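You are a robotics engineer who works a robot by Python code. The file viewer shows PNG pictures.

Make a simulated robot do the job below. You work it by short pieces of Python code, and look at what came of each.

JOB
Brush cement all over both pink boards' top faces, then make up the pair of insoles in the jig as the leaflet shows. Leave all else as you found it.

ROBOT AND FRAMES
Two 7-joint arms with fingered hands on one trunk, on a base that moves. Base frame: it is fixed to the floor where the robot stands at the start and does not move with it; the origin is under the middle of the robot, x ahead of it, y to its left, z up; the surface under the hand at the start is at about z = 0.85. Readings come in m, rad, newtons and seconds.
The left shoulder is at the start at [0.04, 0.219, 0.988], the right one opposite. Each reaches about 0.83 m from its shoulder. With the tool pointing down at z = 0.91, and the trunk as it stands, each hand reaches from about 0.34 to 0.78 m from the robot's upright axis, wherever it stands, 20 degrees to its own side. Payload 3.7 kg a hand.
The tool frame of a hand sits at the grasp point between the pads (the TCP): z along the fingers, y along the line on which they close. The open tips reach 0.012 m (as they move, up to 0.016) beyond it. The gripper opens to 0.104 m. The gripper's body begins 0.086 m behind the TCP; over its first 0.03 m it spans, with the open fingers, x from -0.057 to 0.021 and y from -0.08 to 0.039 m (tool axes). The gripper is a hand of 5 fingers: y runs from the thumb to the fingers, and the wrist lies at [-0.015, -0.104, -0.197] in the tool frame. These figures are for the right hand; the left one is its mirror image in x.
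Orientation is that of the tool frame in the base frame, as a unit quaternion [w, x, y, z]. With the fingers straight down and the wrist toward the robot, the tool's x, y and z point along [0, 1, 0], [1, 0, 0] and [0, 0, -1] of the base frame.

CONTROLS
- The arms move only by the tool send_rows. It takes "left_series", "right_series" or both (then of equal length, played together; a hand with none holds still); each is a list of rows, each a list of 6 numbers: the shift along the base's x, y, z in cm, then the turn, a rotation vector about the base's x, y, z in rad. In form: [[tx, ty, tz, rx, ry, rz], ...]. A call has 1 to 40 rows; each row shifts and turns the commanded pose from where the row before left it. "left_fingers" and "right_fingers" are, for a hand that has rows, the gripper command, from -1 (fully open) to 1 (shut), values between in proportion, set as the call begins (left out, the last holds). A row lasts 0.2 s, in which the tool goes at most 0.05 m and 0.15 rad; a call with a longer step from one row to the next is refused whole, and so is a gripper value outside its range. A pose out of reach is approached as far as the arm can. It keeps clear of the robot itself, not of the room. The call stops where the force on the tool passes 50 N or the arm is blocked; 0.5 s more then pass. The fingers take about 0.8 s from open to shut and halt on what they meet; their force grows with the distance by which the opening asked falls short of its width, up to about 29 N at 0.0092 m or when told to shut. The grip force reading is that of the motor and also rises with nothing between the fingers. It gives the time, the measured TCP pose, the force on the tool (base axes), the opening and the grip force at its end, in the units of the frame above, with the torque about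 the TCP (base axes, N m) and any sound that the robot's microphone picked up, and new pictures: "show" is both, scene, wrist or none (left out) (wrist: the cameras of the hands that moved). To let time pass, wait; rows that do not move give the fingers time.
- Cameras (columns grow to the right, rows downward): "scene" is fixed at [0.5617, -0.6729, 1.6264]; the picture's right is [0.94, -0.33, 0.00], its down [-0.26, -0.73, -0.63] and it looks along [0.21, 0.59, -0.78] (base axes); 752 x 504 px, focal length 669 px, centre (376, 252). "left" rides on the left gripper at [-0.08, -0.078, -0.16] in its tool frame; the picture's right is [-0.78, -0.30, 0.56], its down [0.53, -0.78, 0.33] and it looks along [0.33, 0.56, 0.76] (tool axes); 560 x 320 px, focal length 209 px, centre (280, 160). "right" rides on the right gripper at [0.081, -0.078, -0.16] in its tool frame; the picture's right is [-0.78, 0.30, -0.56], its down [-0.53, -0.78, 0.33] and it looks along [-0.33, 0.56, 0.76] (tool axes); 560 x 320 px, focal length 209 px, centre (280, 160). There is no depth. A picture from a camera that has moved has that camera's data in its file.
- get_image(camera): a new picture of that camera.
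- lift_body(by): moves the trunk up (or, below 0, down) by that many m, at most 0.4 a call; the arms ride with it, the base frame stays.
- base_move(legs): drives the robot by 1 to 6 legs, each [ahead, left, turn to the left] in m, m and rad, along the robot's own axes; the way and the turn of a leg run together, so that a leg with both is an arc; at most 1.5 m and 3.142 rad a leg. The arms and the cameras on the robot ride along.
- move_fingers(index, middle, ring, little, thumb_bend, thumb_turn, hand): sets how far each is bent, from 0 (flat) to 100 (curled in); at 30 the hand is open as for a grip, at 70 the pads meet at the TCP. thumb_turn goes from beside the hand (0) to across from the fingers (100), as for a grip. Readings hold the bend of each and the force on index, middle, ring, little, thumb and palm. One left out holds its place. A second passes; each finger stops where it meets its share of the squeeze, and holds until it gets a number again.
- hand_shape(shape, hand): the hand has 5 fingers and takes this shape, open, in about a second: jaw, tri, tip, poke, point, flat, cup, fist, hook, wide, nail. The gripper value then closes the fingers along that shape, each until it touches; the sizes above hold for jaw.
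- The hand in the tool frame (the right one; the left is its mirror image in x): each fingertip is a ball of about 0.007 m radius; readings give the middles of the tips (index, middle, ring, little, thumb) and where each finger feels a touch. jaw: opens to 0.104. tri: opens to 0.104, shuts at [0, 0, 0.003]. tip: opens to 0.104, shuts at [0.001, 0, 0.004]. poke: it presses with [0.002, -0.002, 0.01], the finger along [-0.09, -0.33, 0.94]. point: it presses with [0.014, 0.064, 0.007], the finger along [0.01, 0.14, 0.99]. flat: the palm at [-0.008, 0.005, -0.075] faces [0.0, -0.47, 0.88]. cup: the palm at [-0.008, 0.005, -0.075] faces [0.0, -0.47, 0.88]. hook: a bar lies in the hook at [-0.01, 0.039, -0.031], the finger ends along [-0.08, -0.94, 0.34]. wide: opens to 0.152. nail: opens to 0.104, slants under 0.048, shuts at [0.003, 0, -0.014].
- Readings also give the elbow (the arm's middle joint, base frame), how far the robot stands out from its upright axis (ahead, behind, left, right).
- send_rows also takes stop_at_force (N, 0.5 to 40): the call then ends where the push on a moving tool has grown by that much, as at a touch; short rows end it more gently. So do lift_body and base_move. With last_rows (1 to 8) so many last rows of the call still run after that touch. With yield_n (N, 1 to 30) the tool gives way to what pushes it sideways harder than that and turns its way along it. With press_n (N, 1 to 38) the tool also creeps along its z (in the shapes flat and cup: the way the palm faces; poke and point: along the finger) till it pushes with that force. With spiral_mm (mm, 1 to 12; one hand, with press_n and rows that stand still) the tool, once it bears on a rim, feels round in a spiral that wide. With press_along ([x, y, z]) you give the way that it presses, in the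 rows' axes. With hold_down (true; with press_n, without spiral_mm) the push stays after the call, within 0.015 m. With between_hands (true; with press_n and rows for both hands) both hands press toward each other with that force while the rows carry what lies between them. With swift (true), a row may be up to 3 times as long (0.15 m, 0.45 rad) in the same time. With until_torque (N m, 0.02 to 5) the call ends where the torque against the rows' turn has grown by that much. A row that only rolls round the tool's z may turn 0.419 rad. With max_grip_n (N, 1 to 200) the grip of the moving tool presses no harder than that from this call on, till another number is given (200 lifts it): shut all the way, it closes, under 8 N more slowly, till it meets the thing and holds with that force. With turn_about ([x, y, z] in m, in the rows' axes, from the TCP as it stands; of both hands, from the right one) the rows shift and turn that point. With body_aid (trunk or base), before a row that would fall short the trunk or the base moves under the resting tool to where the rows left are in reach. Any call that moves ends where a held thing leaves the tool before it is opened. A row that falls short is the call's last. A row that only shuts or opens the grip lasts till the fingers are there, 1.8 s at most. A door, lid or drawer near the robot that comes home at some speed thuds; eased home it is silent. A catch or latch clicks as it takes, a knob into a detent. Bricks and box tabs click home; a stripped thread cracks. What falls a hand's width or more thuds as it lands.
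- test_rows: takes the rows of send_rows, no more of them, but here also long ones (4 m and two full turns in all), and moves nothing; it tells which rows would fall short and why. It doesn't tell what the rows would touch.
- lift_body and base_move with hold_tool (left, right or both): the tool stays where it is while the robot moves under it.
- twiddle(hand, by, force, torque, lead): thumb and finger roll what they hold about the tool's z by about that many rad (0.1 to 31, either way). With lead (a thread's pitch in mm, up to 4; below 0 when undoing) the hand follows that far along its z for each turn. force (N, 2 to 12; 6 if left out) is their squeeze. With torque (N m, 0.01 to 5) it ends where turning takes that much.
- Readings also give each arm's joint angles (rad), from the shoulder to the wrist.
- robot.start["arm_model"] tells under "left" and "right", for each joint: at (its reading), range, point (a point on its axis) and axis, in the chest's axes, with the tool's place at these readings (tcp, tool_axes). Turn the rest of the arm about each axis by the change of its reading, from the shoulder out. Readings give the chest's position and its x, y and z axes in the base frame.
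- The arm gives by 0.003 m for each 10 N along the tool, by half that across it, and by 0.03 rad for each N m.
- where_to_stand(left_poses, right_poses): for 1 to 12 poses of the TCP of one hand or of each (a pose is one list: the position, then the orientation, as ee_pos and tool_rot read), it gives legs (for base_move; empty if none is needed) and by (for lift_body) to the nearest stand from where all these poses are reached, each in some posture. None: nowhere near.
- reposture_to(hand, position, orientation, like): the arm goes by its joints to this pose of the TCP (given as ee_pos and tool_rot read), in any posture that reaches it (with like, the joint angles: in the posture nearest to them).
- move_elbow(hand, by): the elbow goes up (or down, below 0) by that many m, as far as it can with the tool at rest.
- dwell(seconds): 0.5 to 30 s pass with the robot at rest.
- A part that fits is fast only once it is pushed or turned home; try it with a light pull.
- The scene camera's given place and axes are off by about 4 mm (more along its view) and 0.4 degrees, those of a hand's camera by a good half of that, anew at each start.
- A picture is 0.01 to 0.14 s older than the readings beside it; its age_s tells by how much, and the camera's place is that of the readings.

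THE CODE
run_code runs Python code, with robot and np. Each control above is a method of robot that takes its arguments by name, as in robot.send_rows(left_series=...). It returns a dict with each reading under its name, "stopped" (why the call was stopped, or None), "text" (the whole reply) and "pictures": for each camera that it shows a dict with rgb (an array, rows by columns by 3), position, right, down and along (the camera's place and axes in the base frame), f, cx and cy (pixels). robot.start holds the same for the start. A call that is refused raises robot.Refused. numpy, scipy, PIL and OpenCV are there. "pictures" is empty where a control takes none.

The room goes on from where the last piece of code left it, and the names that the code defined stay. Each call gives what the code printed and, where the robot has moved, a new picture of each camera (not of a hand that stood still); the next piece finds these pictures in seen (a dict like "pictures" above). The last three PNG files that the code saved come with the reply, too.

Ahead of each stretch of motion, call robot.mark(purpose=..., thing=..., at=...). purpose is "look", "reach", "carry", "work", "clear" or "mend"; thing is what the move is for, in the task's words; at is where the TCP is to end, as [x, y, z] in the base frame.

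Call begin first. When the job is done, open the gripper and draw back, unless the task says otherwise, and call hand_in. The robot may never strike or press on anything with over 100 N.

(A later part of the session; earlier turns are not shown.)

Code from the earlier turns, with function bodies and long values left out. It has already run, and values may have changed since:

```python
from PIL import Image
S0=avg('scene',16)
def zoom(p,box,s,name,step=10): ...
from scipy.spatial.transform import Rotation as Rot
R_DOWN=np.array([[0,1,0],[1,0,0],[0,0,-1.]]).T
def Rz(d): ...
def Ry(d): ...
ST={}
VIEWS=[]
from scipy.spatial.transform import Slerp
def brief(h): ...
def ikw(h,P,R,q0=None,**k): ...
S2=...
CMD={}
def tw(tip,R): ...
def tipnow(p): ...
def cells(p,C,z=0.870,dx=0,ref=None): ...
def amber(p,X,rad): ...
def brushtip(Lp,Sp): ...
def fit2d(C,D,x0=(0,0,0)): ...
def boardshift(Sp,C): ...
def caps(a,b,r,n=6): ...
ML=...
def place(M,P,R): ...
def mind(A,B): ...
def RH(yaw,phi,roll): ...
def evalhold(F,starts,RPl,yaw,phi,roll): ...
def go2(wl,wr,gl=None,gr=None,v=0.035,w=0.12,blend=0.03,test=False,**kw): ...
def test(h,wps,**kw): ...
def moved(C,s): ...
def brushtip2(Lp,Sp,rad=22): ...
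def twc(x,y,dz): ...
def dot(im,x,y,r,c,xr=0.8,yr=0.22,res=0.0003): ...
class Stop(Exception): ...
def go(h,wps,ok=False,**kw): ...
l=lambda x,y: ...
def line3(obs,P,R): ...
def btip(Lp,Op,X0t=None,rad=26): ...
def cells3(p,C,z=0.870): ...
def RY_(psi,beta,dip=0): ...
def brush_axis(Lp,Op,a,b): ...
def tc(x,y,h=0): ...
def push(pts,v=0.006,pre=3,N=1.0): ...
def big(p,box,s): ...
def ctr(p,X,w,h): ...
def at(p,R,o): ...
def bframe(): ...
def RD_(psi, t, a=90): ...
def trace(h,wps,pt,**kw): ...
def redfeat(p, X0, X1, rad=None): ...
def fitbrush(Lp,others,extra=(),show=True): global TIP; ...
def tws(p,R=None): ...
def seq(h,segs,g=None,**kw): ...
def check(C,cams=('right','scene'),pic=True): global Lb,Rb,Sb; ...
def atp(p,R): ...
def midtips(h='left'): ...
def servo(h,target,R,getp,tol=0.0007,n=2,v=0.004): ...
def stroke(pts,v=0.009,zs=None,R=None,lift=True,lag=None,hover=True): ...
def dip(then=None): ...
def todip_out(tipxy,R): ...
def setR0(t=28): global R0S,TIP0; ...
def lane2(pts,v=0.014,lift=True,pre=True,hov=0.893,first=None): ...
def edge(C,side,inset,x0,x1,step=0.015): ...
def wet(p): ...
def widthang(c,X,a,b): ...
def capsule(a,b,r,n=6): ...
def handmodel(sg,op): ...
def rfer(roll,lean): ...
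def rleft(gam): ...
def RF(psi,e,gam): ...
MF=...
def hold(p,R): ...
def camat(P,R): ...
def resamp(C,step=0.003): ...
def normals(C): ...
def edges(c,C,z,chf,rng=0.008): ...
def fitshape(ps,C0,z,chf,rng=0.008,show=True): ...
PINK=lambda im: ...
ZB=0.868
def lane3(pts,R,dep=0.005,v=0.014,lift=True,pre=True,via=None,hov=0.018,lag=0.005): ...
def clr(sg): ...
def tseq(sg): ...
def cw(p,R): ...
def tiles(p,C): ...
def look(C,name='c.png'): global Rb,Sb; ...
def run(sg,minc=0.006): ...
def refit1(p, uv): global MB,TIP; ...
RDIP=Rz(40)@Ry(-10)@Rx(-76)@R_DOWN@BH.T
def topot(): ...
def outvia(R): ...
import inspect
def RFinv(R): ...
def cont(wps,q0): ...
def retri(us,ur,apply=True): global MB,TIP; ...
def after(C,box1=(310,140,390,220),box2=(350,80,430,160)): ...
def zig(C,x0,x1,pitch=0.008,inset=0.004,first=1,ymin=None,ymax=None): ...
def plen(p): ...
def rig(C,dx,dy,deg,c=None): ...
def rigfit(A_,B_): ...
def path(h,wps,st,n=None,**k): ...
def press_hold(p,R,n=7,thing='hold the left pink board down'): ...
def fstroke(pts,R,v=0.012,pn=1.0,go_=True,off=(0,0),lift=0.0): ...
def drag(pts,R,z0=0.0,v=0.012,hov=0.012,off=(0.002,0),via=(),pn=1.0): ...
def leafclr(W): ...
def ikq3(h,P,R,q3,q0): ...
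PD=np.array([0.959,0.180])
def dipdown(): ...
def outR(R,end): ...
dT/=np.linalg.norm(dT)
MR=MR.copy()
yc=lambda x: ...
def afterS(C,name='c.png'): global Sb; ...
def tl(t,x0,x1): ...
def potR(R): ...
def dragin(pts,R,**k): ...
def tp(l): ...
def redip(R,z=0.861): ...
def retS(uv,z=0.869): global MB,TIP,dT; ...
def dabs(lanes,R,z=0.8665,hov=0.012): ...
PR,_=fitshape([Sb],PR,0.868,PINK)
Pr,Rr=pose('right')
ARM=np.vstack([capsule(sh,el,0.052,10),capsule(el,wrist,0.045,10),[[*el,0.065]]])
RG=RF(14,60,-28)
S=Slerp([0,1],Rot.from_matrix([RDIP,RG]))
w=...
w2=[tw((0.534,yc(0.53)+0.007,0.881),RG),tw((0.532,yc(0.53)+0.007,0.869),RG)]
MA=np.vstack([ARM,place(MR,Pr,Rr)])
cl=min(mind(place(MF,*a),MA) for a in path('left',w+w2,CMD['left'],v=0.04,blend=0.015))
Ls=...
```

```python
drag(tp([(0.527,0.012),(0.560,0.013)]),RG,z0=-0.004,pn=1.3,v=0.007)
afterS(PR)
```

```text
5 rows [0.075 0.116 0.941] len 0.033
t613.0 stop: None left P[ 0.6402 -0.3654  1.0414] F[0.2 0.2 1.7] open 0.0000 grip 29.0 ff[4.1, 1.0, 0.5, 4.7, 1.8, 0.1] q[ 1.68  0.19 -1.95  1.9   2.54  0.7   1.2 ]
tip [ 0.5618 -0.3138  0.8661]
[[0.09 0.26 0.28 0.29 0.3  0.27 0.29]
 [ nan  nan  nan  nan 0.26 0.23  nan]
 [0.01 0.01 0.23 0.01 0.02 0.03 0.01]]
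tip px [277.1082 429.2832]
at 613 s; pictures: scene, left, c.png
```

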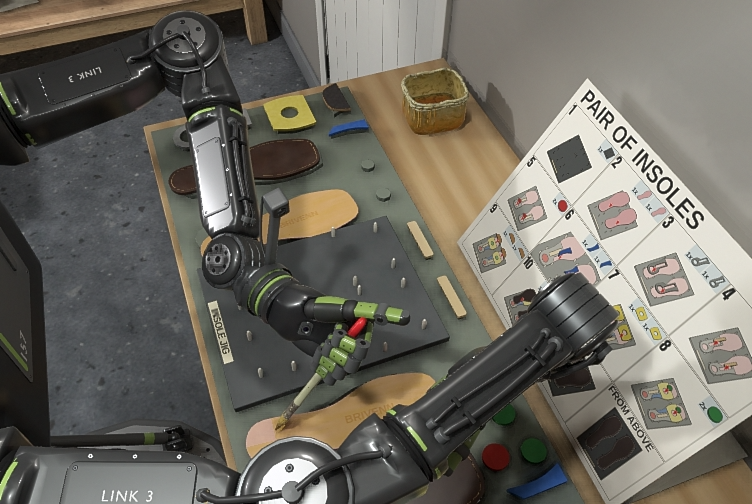

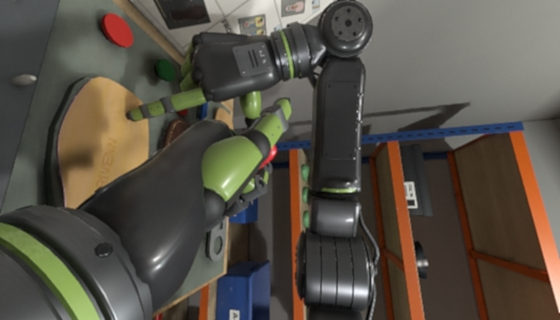

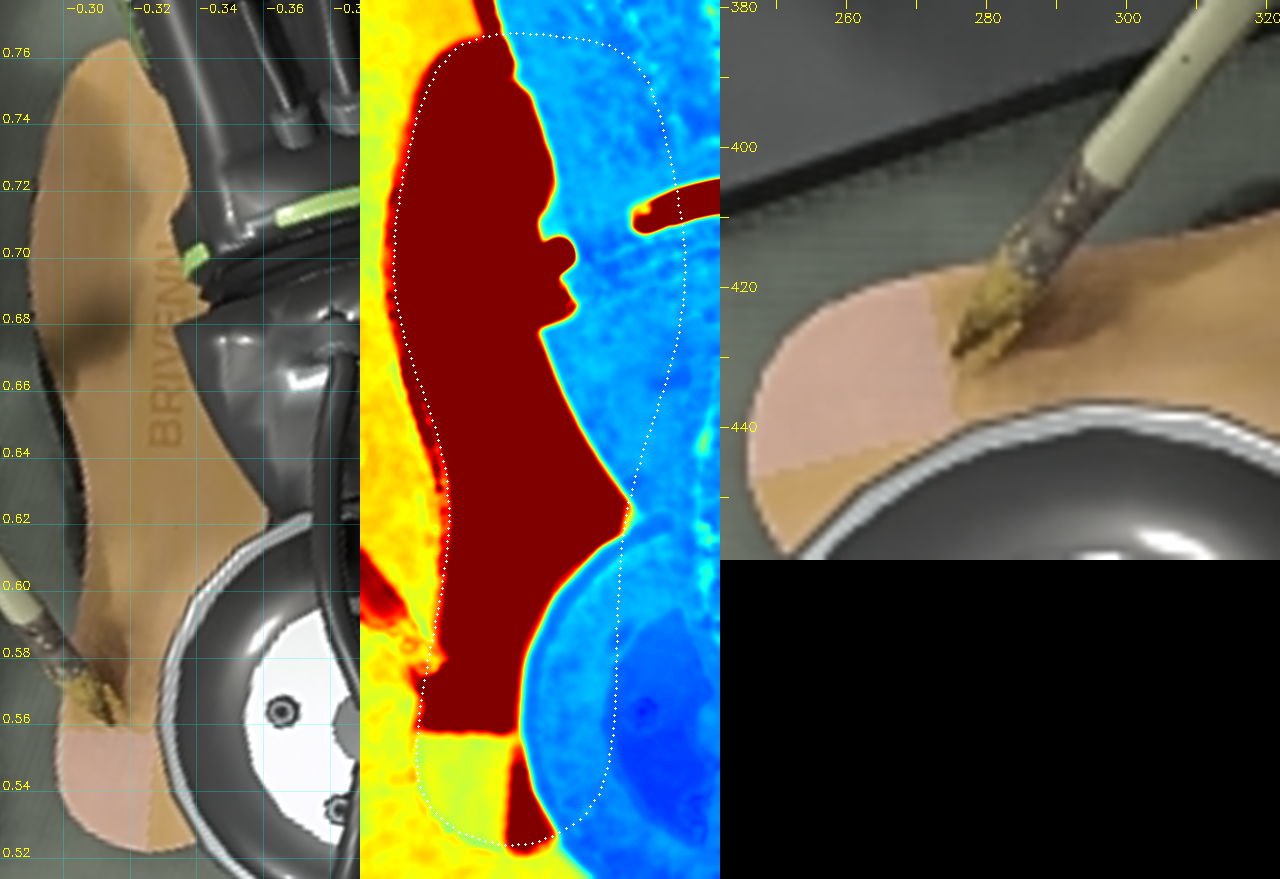

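```python
drag(tp([(0.531,0.018),(0.545,0.021),(0.560,0.021)]),RG,z0=-0.004,pn=1.3,v=0.007)
afterS(PR)
```

```text
4 rows [0.079 0.119 0.941] len 0.029
t615.5 stop: None left P[ 0.6386 -0.3572  1.0416] F[-1.  -0.5  0.7] open 0.0000 grip 29.4 ff[4.5, 1.0, 0.6, 4.6, 1.8, 0.0] q[ 1.67  0.22 -1.94  1.92  2.54  0.69  1.18]
tip [ 0.5595 -0.3058  0.8666]
[[0.12 0.27 0.29 0.29 0.3  0.27 0.29]
 [ nan  nan  nan  nan 0.25 0.23  nan]
 [0.01 0.02 0.21 0.01 0.02 0.03 0.01]]
tip px [273.5589 423.8522]
at 615 s; pictures: scene, left, c.png
```

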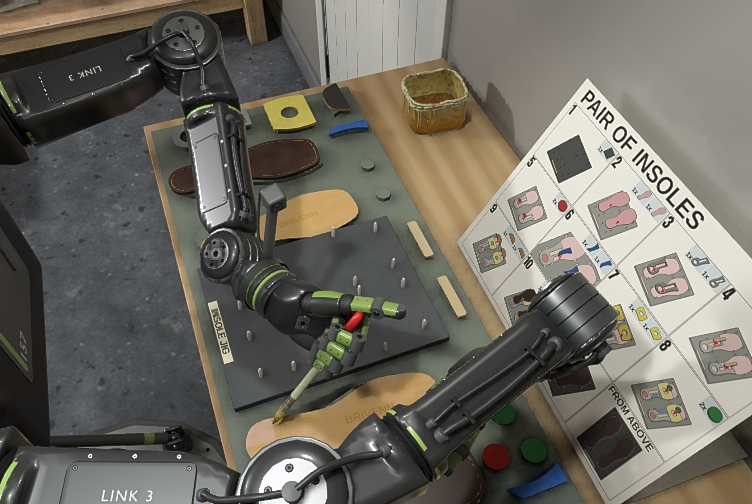

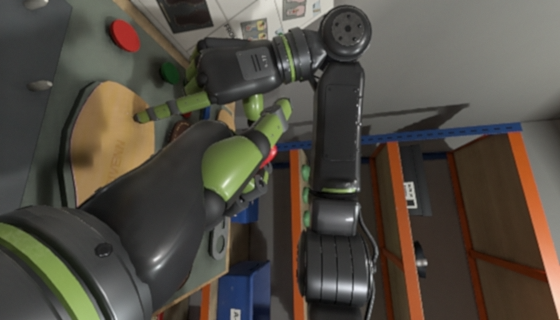

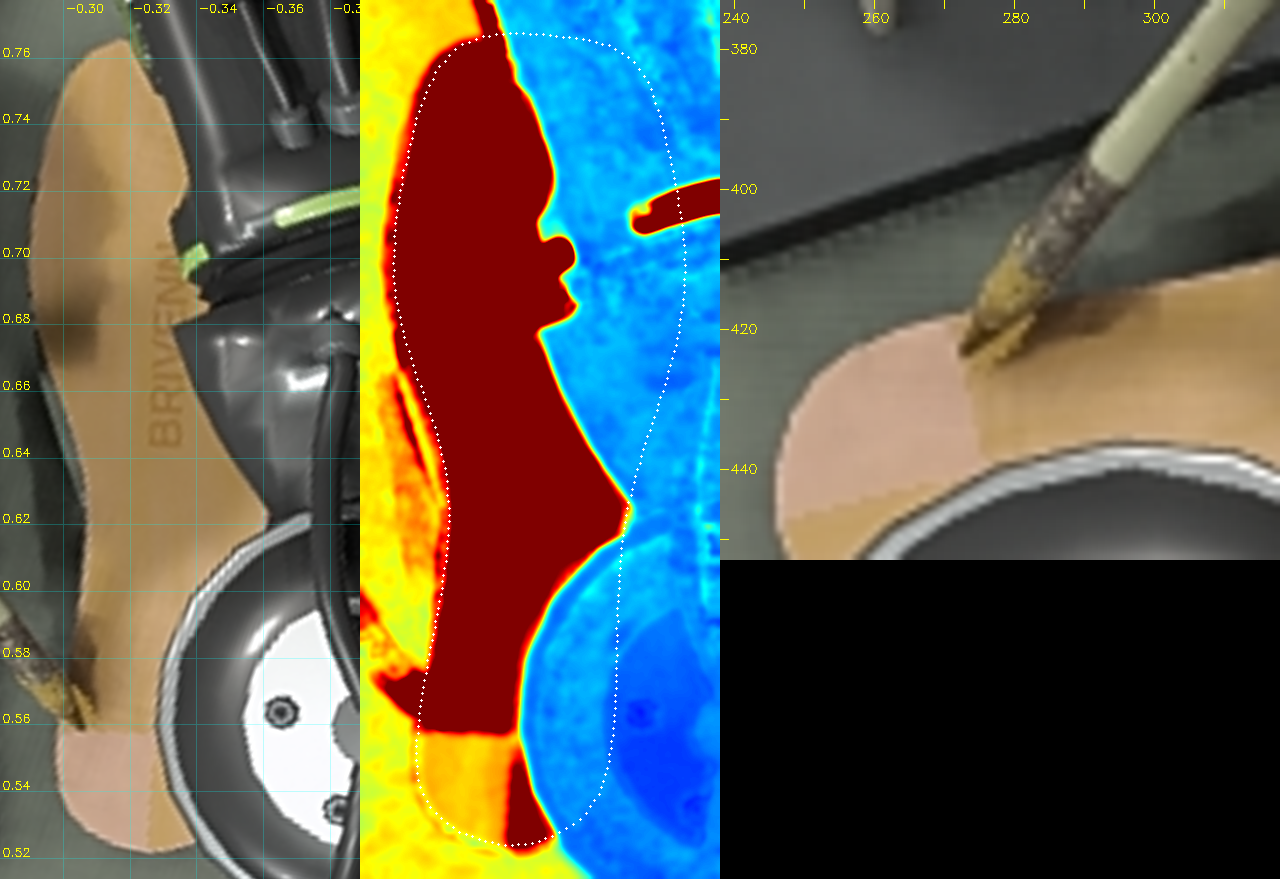

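```python
drag(tp([(0.525,0.007),(0.556,0.007)]),RG,z0=-0.004,pn=1.3,v=0.007)
afterS(PR)
```

```text
5 rows [0.075 0.118 0.941] len 0.031
t617.9 stop: None left P[ 0.6357 -0.3712  1.042 ] F[-0.2  0.5  1.3] open 0.0000 grip 28.5 ff[4.5, 1.1, 0.6, 4.7, 1.9, 0.0] q[ 1.66  0.19 -1.92  1.9   2.58  0.7   1.14]
tip [ 0.5567 -0.32    0.8669]
[[0.26 0.22 0.28 0.29 0.27 0.27 0.29]
 [ nan  nan  nan  nan 0.25 0.22  nan]
 [0.01 0.02 0.24 0.01 0.01 0.03 0.01]]
tip px [274.1485 434.9858]
at 618 s; pictures: scene, left, c.png
```

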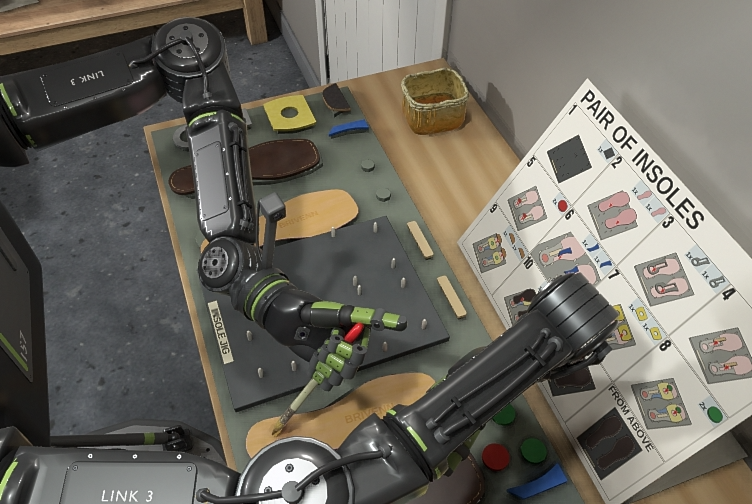

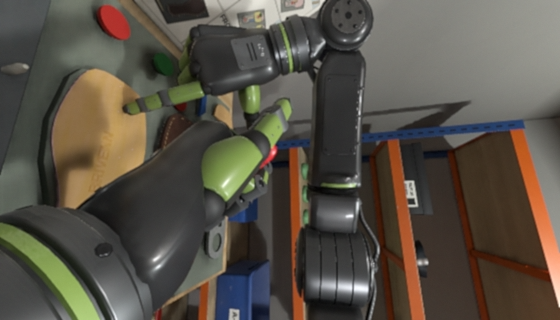

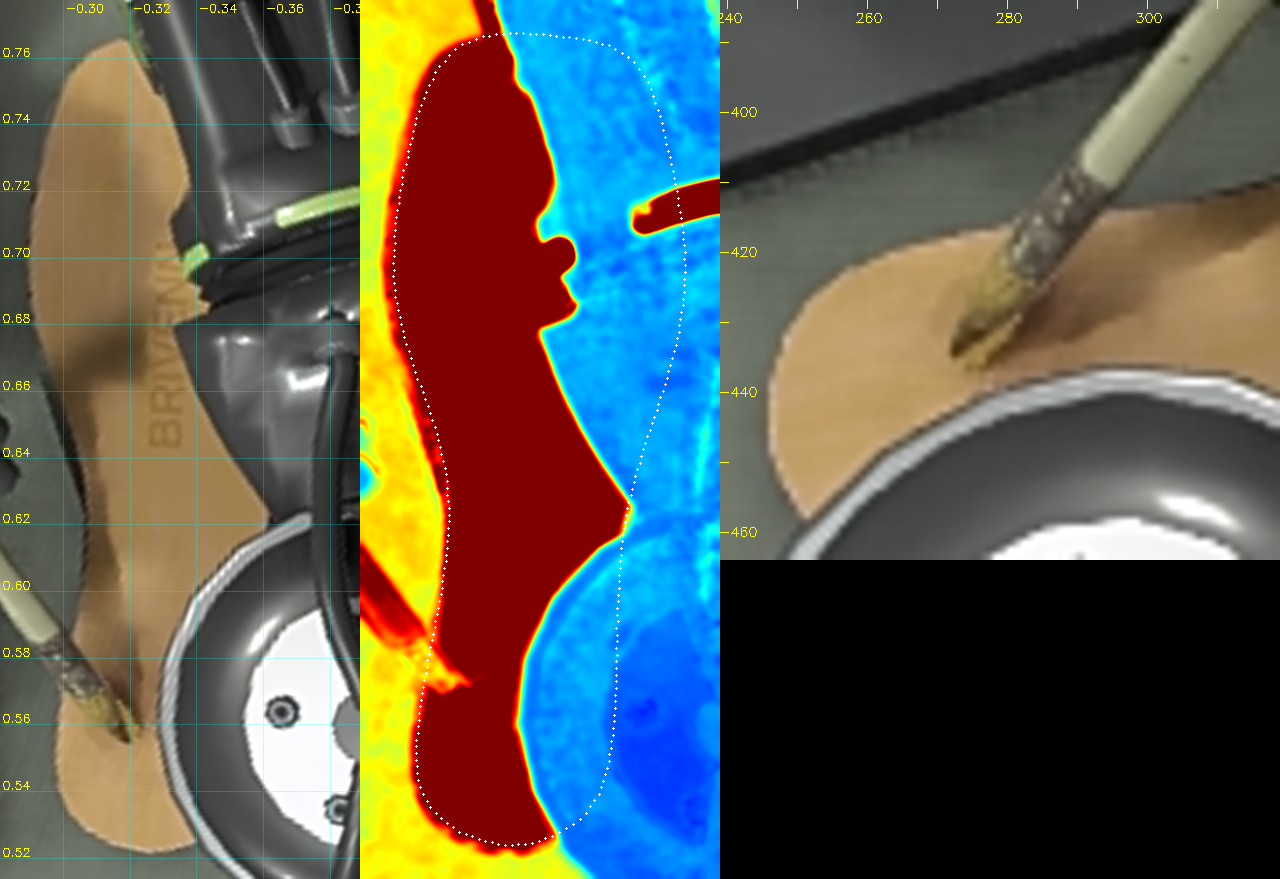

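```python
print([(v['id'],v['cam'],v['tag'],np.round(v.get('tcp',np.zeros(3)),2).tolist()) for v in VIEWS[:30]])
ims=[]
for p in (S0,S2):
    ims.append(zoom(p,(360,120,500,260),4,None))
Image.fromarray(np.hstack(ims)).save('a.png')
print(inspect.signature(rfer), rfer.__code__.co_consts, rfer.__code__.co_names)
```

```text
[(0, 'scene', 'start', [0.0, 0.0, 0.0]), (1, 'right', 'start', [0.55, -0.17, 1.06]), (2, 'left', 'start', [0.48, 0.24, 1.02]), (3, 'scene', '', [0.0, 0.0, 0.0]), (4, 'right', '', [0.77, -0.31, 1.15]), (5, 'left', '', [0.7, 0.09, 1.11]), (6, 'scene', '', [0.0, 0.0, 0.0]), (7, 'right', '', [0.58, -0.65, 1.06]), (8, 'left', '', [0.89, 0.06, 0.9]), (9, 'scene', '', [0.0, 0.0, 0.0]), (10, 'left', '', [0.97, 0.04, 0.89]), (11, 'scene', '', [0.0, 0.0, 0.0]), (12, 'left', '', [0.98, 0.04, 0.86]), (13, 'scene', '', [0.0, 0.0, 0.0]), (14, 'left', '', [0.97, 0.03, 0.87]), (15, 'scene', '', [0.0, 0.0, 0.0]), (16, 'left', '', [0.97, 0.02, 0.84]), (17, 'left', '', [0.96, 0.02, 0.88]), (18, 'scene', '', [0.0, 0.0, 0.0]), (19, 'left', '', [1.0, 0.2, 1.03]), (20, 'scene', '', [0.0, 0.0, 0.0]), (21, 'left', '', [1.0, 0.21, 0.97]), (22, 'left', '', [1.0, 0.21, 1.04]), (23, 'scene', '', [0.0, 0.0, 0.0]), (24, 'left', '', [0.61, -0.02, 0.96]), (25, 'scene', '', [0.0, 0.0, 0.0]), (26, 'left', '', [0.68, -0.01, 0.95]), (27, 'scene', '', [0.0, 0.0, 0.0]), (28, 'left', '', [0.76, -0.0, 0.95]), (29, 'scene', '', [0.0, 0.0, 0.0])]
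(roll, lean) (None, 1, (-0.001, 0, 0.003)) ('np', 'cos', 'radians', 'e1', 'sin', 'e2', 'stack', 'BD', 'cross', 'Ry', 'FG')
at 618 s; pictures: a.png
```

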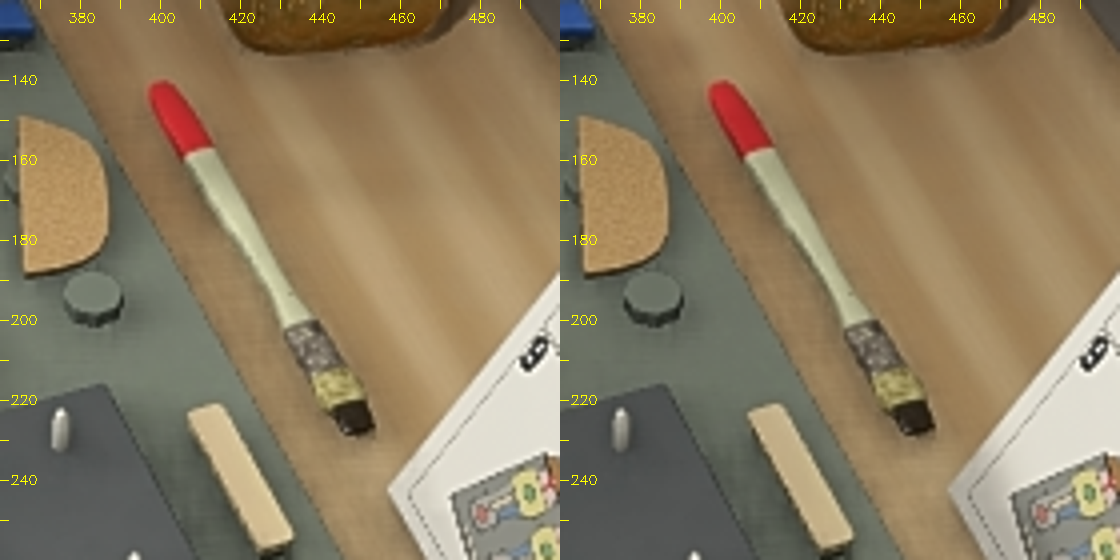

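```python
Image.fromarray(np.vstack([big(VIEWS[i],(0,0,560,320),2) for i in (8,10)])).save('a.png')
Image.fromarray(np.hstack([zoom(VIEWS[i],(400,120,520,240),6,None) for i in (6,9)])).save('b.png')
```

```text
at 618 s; pictures: a.png, b.png
```

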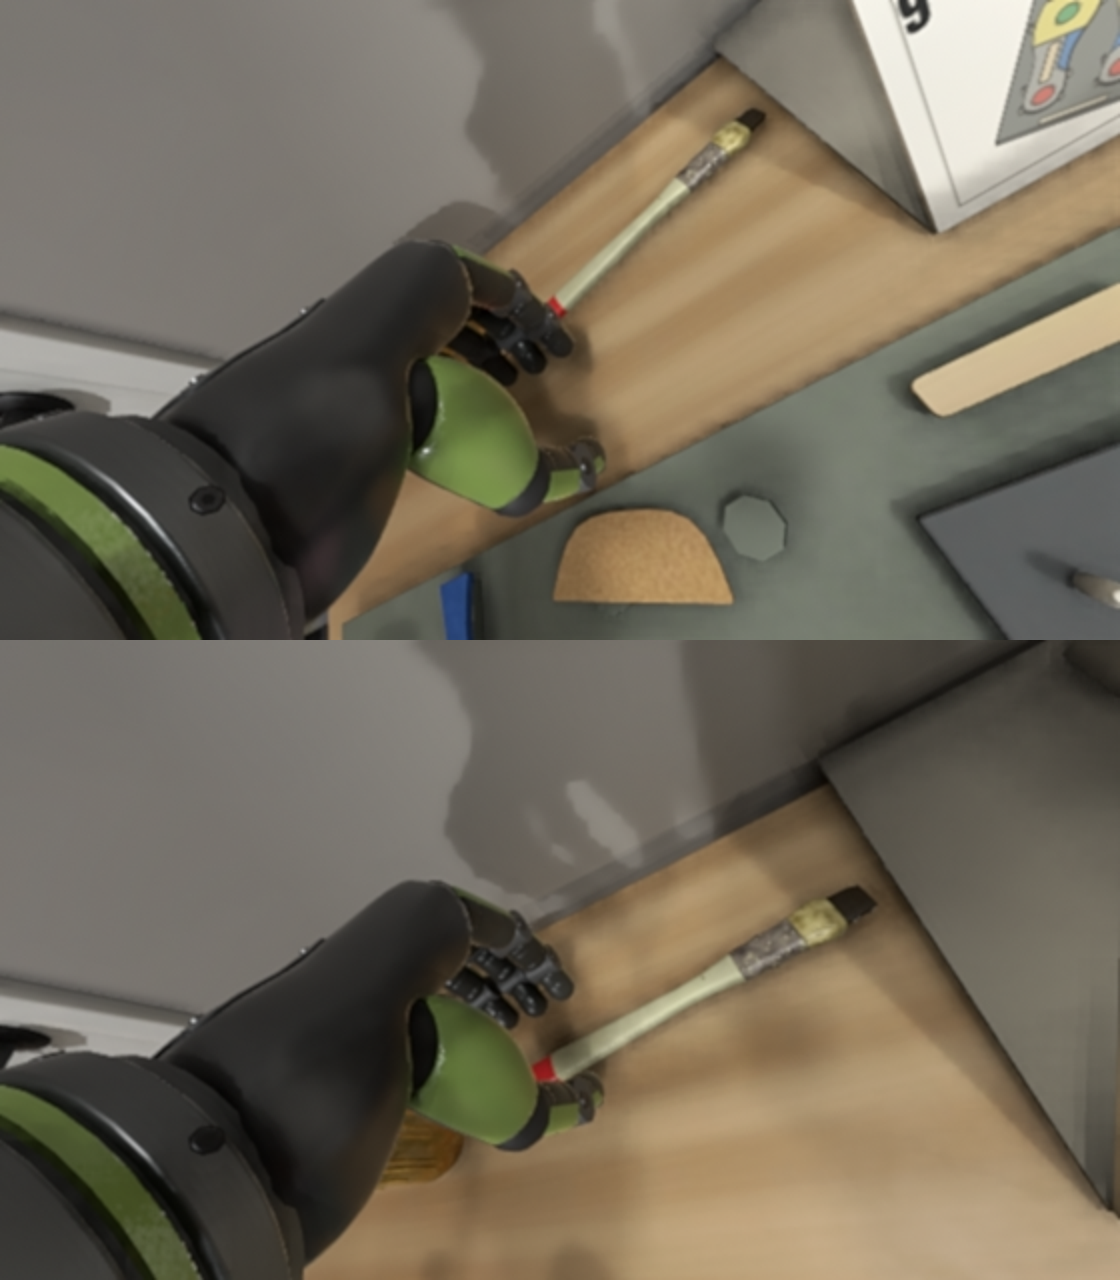

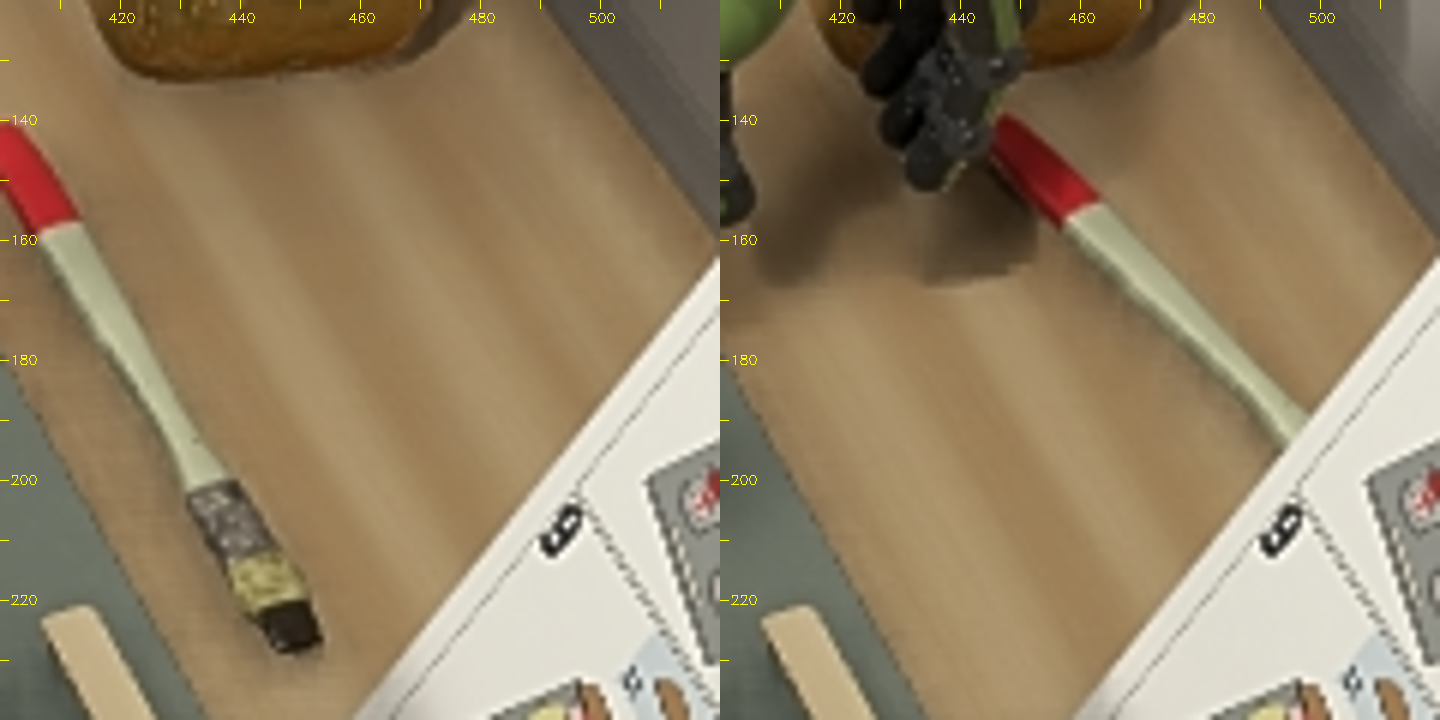

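```python
R6_=RF(-6,57,6); wv=R6_.T@np.array([0.0056,0.0087,-0.003]); wv-=dT*(wv@dT); wv/=np.linalg.norm(wv)
nT=np.cross(dT,wv); nT*=np.sign((R6_@nT)[2]); print('n tool',nT,'now',RG@nT)
def rpinch(d,n,pitch=18):
    w=np.cross(n,d); c,s=np.cos(np.radians(pitch)),np.sin(np.radians(pitch))
    return np.stack([-d,s*n+c*w,-c*n+s*w],1)
for pit in (10,18,25):
    Rp=Rz(9)@Ry(-pit)@R_DOWN; s=ikw('right',(0.933,0.0,0.863),Rp,[1.5,0,-1.5,0.6,1.6,-0.8,1.0]); print(pit,np.round(s[0],2),'%.4f %.2f'%(s[1],s[2]),np.round(s[3],2))
out=[]
for psi in (60,75,90):
  for e in (45,60):
    for g in (-75,-60,-45,-30):
        R=RF(psi,e,g); tip=np.array([0.79,-0.10,0.95]); w=[tw((0.62,-0.24,0.93),RG),tw(tip,R)]
        t=cont(w,ST['left_joint angles']); d=R@dT; n=R@nT; Rr_=rpinch(d,n); pp=tip-d*0.085
        s=ikw('right',pp,Rr_,[1.5,0.4,-1.5,1.4,1.6,-1.0,0.8])
        print(psi,e,g,'L',np.round(t[-1],2),'%.3f'%t[:,7].max(),'R',np.round(s[0],2),'%.3f %.2f'%(s[1],s[2]),np.round(s[3],2),np.round(n,2))
```

```text
n tool [-0.2499 -0.7821 -0.5709] now [-0.5208  0.7986  0.3016]
10 [ 1.48 -0.4  -1.77  0.03  1.28 -0.77  0.62] 0.1126 0.00 [ 0.55 -0.22  1.05]
18 [ 1.45 -0.4  -1.59  0.22  0.84 -0.71  0.88] 0.0444 0.00 [ 0.55 -0.22  1.05]
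25 [ 1.42 -0.31 -1.61  0.54  0.51 -0.76  1.2 ] 0.0000 0.09 [ 0.56 -0.25  1.03]
60 45 -75 L [ 0.77  0.2  -0.19  1.3   2.24 -0.68  0.77  0.    0.87] 0.000 R [ 1.21 -0.29 -1.87  0.33 -0.61 -2.01  2.3 ] 0.265 0.00 [ 0.54 -0.26  0.97] [-0.63  0.75 -0.19]
60 45 -60 L [ 1.23  0.72 -1.28  1.49  1.36  0.36  2.3   0.    1.  ] 0.000 R [ 1.23 -0.3  -1.82  0.33 -0.53 -2.01  2.36] 0.235 0.00 [ 0.54 -0.25  0.98] [-0.78  0.63 -0.01]
60 45 -45 L [ 1.51  0.76 -1.63  1.62  2.36  0.46  1.52  0.    1.06] 0.000 R [ 1.26 -0.36 -1.75  0.33 -0.48 -2.01  2.4 ] 0.196 0.00 [ 0.54 -0.24  0.99] [-0.86  0.47  0.17]
60 45 -30 L [ 1.86  0.68 -2.03  1.68  2.86  0.67  1.31  0.01  1.14] 0.011 R [ 1.23 -0.4  -1.68  0.03 -0.38 -1.67  2.59] 0.264 0.00 [ 0.53 -0.22  0.98] [-0.89  0.28  0.35]
60 60 -75 L [ 0.84  0.31 -0.36  1.38  2.2  -0.65  0.73  0.    0.89] 0.000 R [ 1.28 -0.28 -1.73  0.33 -0.44 -2.01  2.57] 0.280 0.00 [ 0.55 -0.26  0.99] [-0.61  0.79 -0.09]
60 60 -60 L [ 1.31  0.72 -1.32  1.56  1.37  0.26  2.09  0.    1.02] 0.000 R [ 1.3  -0.3  -1.67  0.33 -0.42 -2.01  2.61] 0.240 0.00 [ 0.55 -0.25  1.  ] [-0.78  0.63  0.03]
60 60 -45 L [ 1.69  0.73 -1.8   1.68  2.43  0.52  1.3   0.    1.1 ] 0.000 R [ 1.31 -0.39 -1.59  0.33 -0.42 -2.01  2.63] 0.176 0.00 [ 0.54 -0.23  1.01] [-0.89  0.43  0.16]
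60 60 -30 L [ 1.97  0.6  -2.13  1.75  2.86  0.77  1.15  0.02  1.18] 0.015 R [ 1.29 -0.4  -1.29  0.21 -0.68 -1.99  2.63] 0.232 0.00 [ 0.54 -0.22  1.01] [-0.93  0.21  0.29]
75 45 -75 L [ 1.23  0.77 -1.38  1.58  1.51  0.64  2.08  0.    1.  ] 0.000 R [ 1.14 -0.29 -1.65  0.35 -0.9  -2.01  2.42] 0.228 0.00 [ 0.53 -0.25  0.95] [-0.8   0.56 -0.19]
75 45 -60 L [ 1.41  0.8  -1.59  1.72  2.17  0.69  1.56  0.    1.04] 0.000 R [ 1.16 -0.36 -1.6   0.33 -0.83 -2.01  2.47] 0.188 0.00 [ 0.53 -0.24  0.96] [-0.91  0.41 -0.01]
75 45 -45 L [ 1.66  0.76 -1.83  1.8   2.68  0.88  1.28  0.    1.1 ] 0.000 R [ 1.16 -0.4  -1.4   0.26 -0.95 -2.01  2.49] 0.210 0.00 [ 0.53 -0.22  0.97] [-0.96  0.23  0.17]
75 45 -30 L [ 1.74  0.7  -1.85  1.84  2.86  1.06  1.03  0.08  1.12] 0.076 R [ 1.12 -0.4  -1.34  0.73 -0.94 -1.91  2.28] 0.073 0.00 [ 0.52 -0.22  0.96] [-0.94  0.04  0.35]
75 60 -75 L [ 1.34  0.77 -1.43  1.63  1.51  0.47  1.91  0.    1.03] 0.000 R [ 1.21 -0.36 -1.46  0.41 -0.81 -2.01  2.6 ] 0.198 0.00 [ 0.53 -0.23  0.98] [-0.79  0.6  -0.09]
75 60 -60 L [ 1.6   0.77 -1.74  1.76  2.29  0.65  1.31  0.    1.08] 0.000 R [ 1.22 -0.4  -1.42  0.39 -0.77 -2.01  2.64] 0.157 0.00 [ 0.53 -0.22  0.99] [-0.91  0.41  0.03]
75 60 -45 L [ 1.82  0.68 -1.97  1.83  2.76  0.91  1.08  0.    1.14] 0.000 R [ 1.16 -0.4  -1.21  0.55 -1.01 -2.01  2.52] 0.123 0.00 [ 0.53 -0.22  0.97] [-0.97  0.19  0.16]
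75 60 -30 L [ 1.72  0.64 -1.77  1.85  2.86  1.13  0.71  0.08  1.12] 0.080 R [ 1.12 -0.4  -1.23  0.82 -0.93 -1.97  2.43] 0.059 0.00 [ 0.52 -0.22  0.96] [-0.96 -0.04  0.29]
90 45 -75 L [ 1.35  0.81 -1.6   1.78  2.01  0.91  1.53  0.    1.03] 0.000 R [ 1.1  -0.4  -1.41  0.03 -1.12 -1.99  2.74] 0.237 0.00 [ 0.52 -0.22  0.95] [-0.92  0.34 -0.19]
90 45 -60 L [ 1.53  0.78 -1.76  1.88  2.46  1.09  1.27  0.    1.07] 0.000 R [ 1.08 -0.4  -1.32  0.3  -1.22 -2.01  2.6 ] 0.177 0.00 [ 0.52 -0.22  0.95] [-0.99  0.16 -0.01]
90 45 -45 L [ 1.69  0.71 -1.88  1.92  2.85  1.28  1.13  0.    1.11] 0.000 R [ 1.   -0.4  -1.29  0.78 -1.23 -1.85  2.36] 0.044 0.00 [ 0.51 -0.22  0.93] [-0.98 -0.02  0.17]
90 45 -30 L [ 1.14  0.57 -1.08  1.9   2.86  1.38  0.45  0.01  0.97] 0.058 R [ 0.94 -0.31 -1.25  1.19 -1.13 -1.71  2.14] 0.000 0.09 [ 0.51 -0.25  0.91] [-0.92 -0.2   0.35]
90 60 -75 L [ 1.55  0.79 -1.73  1.81  2.17  0.79  1.29  0.    1.07] 0.000 R [ 1.21 -0.4  -1.29  0.03 -0.91 -1.97  2.88] 0.255 0.00 [ 0.53 -0.22  0.99] [-0.92  0.37 -0.09]
90 60 -60 L [ 1.74  0.71 -1.91  1.89  2.61  1.04  1.06  0.    1.12] 0.000 R [ 1.09 -0.4  -1.16  0.56 -1.2  -2.01  2.6 ] 0.124 0.00 [ 0.52 -0.23  0.95] [-0.99  0.16  0.03]
90 60 -45 L [ 1.72  0.64 -1.83  1.91  2.86  1.25  0.82  0.02  1.12] 0.021 R [ 1.03 -0.4  -1.2   0.86 -1.13 -1.93  2.48] 0.046 0.00 [ 0.51 -0.22  0.94] [-0.98 -0.07  0.16]
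90 60 -30 L [ 1.2   0.48 -1.11  1.86  2.86  1.42  0.18  0.    0.98] 0.080 R [ 0.93 -0.32 -1.15  1.25 -1.09 -1.76  2.27] 0.000 0.08 [ 0.5  -0.25  0.91] [-0.92 -0.28  0.29]
at 618 s; pictures: none, as the robot has not moved
```

```python
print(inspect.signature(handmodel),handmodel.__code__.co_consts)
print(np.round(ML,3).tolist())
print(np.round(MF,3).tolist())
```

```text
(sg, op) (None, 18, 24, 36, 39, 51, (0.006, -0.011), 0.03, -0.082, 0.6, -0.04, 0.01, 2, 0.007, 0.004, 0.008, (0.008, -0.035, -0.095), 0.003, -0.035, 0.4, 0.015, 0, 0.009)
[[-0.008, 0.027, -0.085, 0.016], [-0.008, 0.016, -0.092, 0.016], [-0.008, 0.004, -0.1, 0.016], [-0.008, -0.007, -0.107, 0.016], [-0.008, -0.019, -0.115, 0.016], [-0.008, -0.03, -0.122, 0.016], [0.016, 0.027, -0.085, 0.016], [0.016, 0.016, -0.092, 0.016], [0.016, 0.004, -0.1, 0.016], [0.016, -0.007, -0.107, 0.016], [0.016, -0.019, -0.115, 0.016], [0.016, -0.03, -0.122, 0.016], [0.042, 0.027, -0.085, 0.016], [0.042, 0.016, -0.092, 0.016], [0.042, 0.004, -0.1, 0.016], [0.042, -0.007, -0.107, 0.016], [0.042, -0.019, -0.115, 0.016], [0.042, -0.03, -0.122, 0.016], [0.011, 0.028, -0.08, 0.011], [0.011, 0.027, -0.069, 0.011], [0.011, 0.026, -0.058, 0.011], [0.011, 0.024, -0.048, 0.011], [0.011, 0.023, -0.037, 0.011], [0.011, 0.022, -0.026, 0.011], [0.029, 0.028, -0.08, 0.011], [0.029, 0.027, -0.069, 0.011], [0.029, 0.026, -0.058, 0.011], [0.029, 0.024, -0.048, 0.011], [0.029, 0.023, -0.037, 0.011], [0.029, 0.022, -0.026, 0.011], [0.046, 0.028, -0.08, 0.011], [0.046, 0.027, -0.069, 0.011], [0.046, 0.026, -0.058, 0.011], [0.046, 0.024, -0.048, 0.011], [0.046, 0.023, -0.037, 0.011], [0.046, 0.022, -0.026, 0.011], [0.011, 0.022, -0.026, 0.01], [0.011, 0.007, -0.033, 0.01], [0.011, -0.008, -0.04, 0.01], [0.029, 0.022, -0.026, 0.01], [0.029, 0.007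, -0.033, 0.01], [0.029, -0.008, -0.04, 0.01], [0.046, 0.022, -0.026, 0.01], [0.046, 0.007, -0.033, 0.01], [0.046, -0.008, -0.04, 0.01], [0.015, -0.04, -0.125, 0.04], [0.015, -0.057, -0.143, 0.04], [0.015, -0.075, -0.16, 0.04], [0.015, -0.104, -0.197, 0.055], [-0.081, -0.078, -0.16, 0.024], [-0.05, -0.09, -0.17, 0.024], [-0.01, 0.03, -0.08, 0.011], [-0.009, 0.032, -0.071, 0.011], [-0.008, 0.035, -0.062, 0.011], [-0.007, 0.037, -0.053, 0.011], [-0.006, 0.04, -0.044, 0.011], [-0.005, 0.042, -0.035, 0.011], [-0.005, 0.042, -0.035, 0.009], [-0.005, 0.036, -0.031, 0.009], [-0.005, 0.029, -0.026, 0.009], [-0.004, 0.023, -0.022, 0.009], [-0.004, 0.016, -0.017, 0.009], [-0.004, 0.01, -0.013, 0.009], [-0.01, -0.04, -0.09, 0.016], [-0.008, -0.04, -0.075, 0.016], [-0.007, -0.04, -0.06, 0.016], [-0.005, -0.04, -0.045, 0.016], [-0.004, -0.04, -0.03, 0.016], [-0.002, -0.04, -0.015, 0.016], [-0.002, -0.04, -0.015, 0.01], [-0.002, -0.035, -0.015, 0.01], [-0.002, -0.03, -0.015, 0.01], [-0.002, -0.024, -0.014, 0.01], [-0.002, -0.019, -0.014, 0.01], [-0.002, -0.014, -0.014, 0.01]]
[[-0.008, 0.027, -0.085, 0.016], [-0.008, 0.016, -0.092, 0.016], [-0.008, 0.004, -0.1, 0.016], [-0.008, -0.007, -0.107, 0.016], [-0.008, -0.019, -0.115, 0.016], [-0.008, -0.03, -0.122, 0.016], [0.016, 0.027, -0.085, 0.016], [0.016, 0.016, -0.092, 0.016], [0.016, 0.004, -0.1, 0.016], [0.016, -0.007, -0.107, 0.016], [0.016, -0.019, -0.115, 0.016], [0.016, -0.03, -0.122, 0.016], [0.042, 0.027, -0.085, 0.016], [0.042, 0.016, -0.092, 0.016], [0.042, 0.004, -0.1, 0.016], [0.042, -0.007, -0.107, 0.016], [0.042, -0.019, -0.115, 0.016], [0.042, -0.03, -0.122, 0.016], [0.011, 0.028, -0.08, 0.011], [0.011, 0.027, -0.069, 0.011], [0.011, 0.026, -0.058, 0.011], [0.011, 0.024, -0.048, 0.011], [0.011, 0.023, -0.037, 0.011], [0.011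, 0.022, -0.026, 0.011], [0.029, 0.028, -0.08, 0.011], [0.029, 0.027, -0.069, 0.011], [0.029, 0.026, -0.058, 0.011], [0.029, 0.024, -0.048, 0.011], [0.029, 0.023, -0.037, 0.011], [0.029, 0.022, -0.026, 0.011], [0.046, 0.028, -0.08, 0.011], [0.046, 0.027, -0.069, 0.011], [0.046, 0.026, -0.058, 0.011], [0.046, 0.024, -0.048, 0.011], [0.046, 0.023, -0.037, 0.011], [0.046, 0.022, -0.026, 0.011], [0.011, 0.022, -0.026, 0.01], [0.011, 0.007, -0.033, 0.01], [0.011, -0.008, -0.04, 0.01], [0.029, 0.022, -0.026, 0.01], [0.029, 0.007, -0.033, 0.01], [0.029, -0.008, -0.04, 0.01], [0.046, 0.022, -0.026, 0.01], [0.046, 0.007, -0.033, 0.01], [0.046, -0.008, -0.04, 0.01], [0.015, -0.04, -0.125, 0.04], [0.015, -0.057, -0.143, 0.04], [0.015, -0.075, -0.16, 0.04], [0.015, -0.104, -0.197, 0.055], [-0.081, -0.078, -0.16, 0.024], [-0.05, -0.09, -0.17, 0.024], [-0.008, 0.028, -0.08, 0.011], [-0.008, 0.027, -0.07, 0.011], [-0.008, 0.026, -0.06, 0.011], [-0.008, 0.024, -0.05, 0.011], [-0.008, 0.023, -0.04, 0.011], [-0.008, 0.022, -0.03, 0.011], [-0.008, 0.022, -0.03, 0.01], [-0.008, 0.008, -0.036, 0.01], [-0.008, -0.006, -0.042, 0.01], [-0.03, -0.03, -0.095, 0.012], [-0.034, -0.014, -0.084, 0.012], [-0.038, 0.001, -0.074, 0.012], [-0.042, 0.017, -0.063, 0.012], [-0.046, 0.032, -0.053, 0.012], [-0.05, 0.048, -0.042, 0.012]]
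at 618 s; pictures: none, as the robot has not moved
```

```python
MRt=handmodel(1,0.04)
if MRt[49,0]<0: MRt=handmodel(-1,0.04)
print(MRt[49],MRt[-1],MRt[-13])
def rpinch(d,n,beta,lean=0):
    # approach direction a (from brush to hand) is n turned by beta about d
    w=np.cross(n,d); c,s=np.cos(np.radians(beta)),np.sin(np.radians(beta))
    a=c*n+s*w; z=-a; x=-d; R=np.stack([x,np.cross(z,x),z],1)
    return R@Ry(lean)
def forearm(h,P,R,el): 
    wr=P+R@np.array([0.015 if h=='left' else -0.015,-0.104,-0.197]); return capsule(el,wr,0.045,8)
out=[]
for tip in ([0.78,-0.14,0.95],[0.74,-0.16,0.95]):
 for psi in (20,40,60,80):
  for e in (50,65,80):
    for g in (-70,-55,-40,-25):
        R=RF(psi,e,g); Pl=tw(tip,R)[0]
        sL=ikw('left',Pl,R,[1.6,0.6,-1.8,1.7,2.4,0.6,1.3])
        if sL[1]>0.002 or sL[2]<0.08 or sL[3][2]<1.0: continue
        d=R@dT; n=R@nT; WL=np.vstack([place(MF,Pl,R),forearm('left',Pl,R,sL[3])])
        for beta in (45,60):
            Rr_=rpinch(d,n,beta); pp=np.array(tip)-d*0.08
            s=ikw('right',pp,Rr_,[1.5,0.3,-1.5,1.6,0.3,-0.8,1.5])
            if s[1]>0.002: continue
            c=mind(WL,np.vstack([place(MRt,pp,Rr_),forearm('right',pp,Rr_,s[3])]))
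            out.append((round(float(c),3),tip[0],psi,e,g,beta,round(float(sL[2]),2),round(float(s[2]),2),np.round(s[0],2).tolist(),np.round(s[3],2).tolist(),np.round(Rr_[:,2],2).tolist()))
out.sort(key=lambda r:-r[0])
for r_ in out[:25]: print(r_)
```

```text
[ 0.006   0.0486 -0.0312  0.008 ] [ 0.    -0.028  0.003  0.009] [-0.011  0.027  0.004  0.008]
(0.012, 0.78, 20, 65, -40, 60, 0.13, 0.06, [0.96, -0.34, -0.78, 1.41, -0.84, -1.95, 2.23], [0.51, -0.25, 0.92], [0.9, 0.02, -0.43])
(0.012, 0.78, 20, 65, -25, 60, 0.87, 0.14, [0.93, -0.21, -0.75, 1.63, -0.57, -1.87, 2.17], [0.52, -0.29, 0.91], [0.85, 0.27, -0.45])
(0.012, 0.78, 20, 80, -40, 60, 0.42, 0.1, [0.81, -0.3, -0.82, 1.56, -1.01, -1.83, 2.39], [0.49, -0.26, 0.88], [0.98, 0.05, -0.2])
(0.012, 0.78, 20, 80, -25, 60, 0.94, 0.23, [0.76, -0.18, -0.79, 1.79, -0.77, -1.7, 2.3], [0.49, -0.3, 0.86], [0.93, 0.3, -0.21])
(0.012, 0.78, 40, 50, -55, 60, 0.2, 0.06, [1.05, -0.31, -0.89, 1.31, -0.69, -1.95, 2.04], [0.53, -0.25, 0.94], [0.82, -0.0, -0.57])
(0.012, 0.78, 40, 50, -25, 60, 0.27, 0.24, [1.41, 0.13, -1.19, 1.6, 0.41, -1.77, 2.39], [0.58, -0.39, 1.04], [0.59, 0.45, -0.67])
(0.012, 0.78, 40, 65, -70, 60, 0.16, 0.01, [0.96, -0.39, -0.87, 1.22, -1.05, -1.96, 2.29], [0.51, -0.23, 0.93], [0.93, -0.17, -0.32])
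(0.012, 0.78, 40, 65, -55, 60, 0.41, 0.11, [0.91, -0.29, -0.84, 1.5, -0.86, -1.86, 2.16], [0.51, -0.26, 0.91], [0.92, 0.08, -0.39])
(0.012, 0.78, 40, 65, -40, 60, 0.93, 0.21, [0.91, -0.15, -0.81, 1.7, -0.55, -1.8, 2.11], [0.52, -0.3, 0.9], [0.84, 0.33, -0.43])
(0.012, 0.78, 40, 65, -25, 60, 0.19, 0.28, [1.04, 0.08, -0.88, 1.82, -0.07, -1.72, 2.24], [0.54, -0.38, 0.93], [0.7, 0.55, -0.45])
(0.012, 0.78, 40, 80, -70, 60, 0.31, 0.03, [0.85, -0.37, -0.85, 1.37, -1.16, -1.91, 2.46], [0.49, -0.24, 0.9], [0.98, -0.13, -0.15])
(0.012, 0.78, 40, 80, -55, 60, 0.62, 0.15, [0.78, -0.25, -0.84, 1.64, -0.98, -1.76, 2.35], [0.49, -0.27, 0.87], [0.98, 0.13, -0.18])
(0.012, 0.78, 40, 80, -40, 60, 0.74, 0.28, [0.75, -0.12, -0.8, 1.84, -0.71, -1.63, 2.26], [0.49, -0.31, 0.86], [0.9, 0.38, -0.2])
(0.012, 0.78, 40, 80, -25, 60, 0.15, 0.45, [0.77, 0.05, -0.75, 1.97, -0.36, -1.5, 2.23], [0.49, -0.37, 0.86], [0.77, 0.6, -0.21])
(0.012, 0.78, 60, 50, -70, 60, 0.62, 0.15, [0.93, -0.25, -0.95, 1.48, -0.83, -1.81, 1.95], [0.51, -0.27, 0.91], [0.88, 0.07, -0.46])
(0.012, 0.78, 60, 50, -55, 60, 0.83, 0.17, [1.06, -0.08, -1.0, 1.64, -0.37, -1.84, 2.0], [0.54, -0.32, 0.94], [0.77, 0.28, -0.57])
(0.012, 0.78, 60, 50, -40, 60, 0.19, 0.29, [1.32, 0.15, -1.17, 1.72, 0.22, -1.72, 2.23], [0.57, -0.39, 1.01], [0.61, 0.47, -0.64])
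(0.012, 0.78, 60, 65, -70, 60, 0.76, 0.17, [0.84, -0.23, -0.9, 1.61, -0.89, -1.75, 2.12], [0.5, -0.28, 0.88], [0.93, 0.16, -0.32])
(0.012, 0.78, 60, 65, -55, 60, 0.69, 0.31, [0.88, -0.08, -0.87, 1.79, -0.55, -1.7, 2.07], [0.51, -0.32, 0.89], [0.84, 0.39, -0.39])
(0.012, 0.78, 60, 65, -40, 60, 0.13, 0.39, [1.02, 0.14, -0.92, 1.88, -0.08, -1.62, 2.17], [0.54, -0.39, 0.92], [0.68, 0.59, -0.43])
(0.012, 0.78, 60, 80, -70, 60, 0.91, 0.2, [0.74, -0.2, -0.86, 1.72, -0.95, -1.68, 2.32], [0.48, -0.29, 0.86], [0.97, 0.21, -0.15])
(0.012, 0.78, 60, 80, -55, 60, 0.54, 0.34, [0.73, -0.06, -0.81, 1.9, -0.65, -1.55, 2.24], [0.48, -0.33, 0.85], [0.87, 0.45, -0.18])
(0.012, 0.78, 80, 50, -70, 60, 0.76, 0.35, [0.94, -0.01, -1.02, 1.79, -0.51, -1.66, 1.93], [0.53, -0.35, 0.9], [0.81, 0.37, -0.46])
(0.012, 0.78, 80, 50, -55, 60, 0.31, 0.41, [1.17, 0.19, -1.12, 1.86, 0.01, -1.6, 2.07], [0.56, -0.41, 0.96], [0.63, 0.53, -0.57])
(0.012, 0.78, 80, 65, -70, 60, 0.62, 0.4, [0.83, 0.0, -0.91, 1.88, -0.55, -1.57, 2.07], [0.51, -0.35, 0.87], [0.82, 0.47, -0.32])
at 618 s; pictures: none, as the robot has not moved
```

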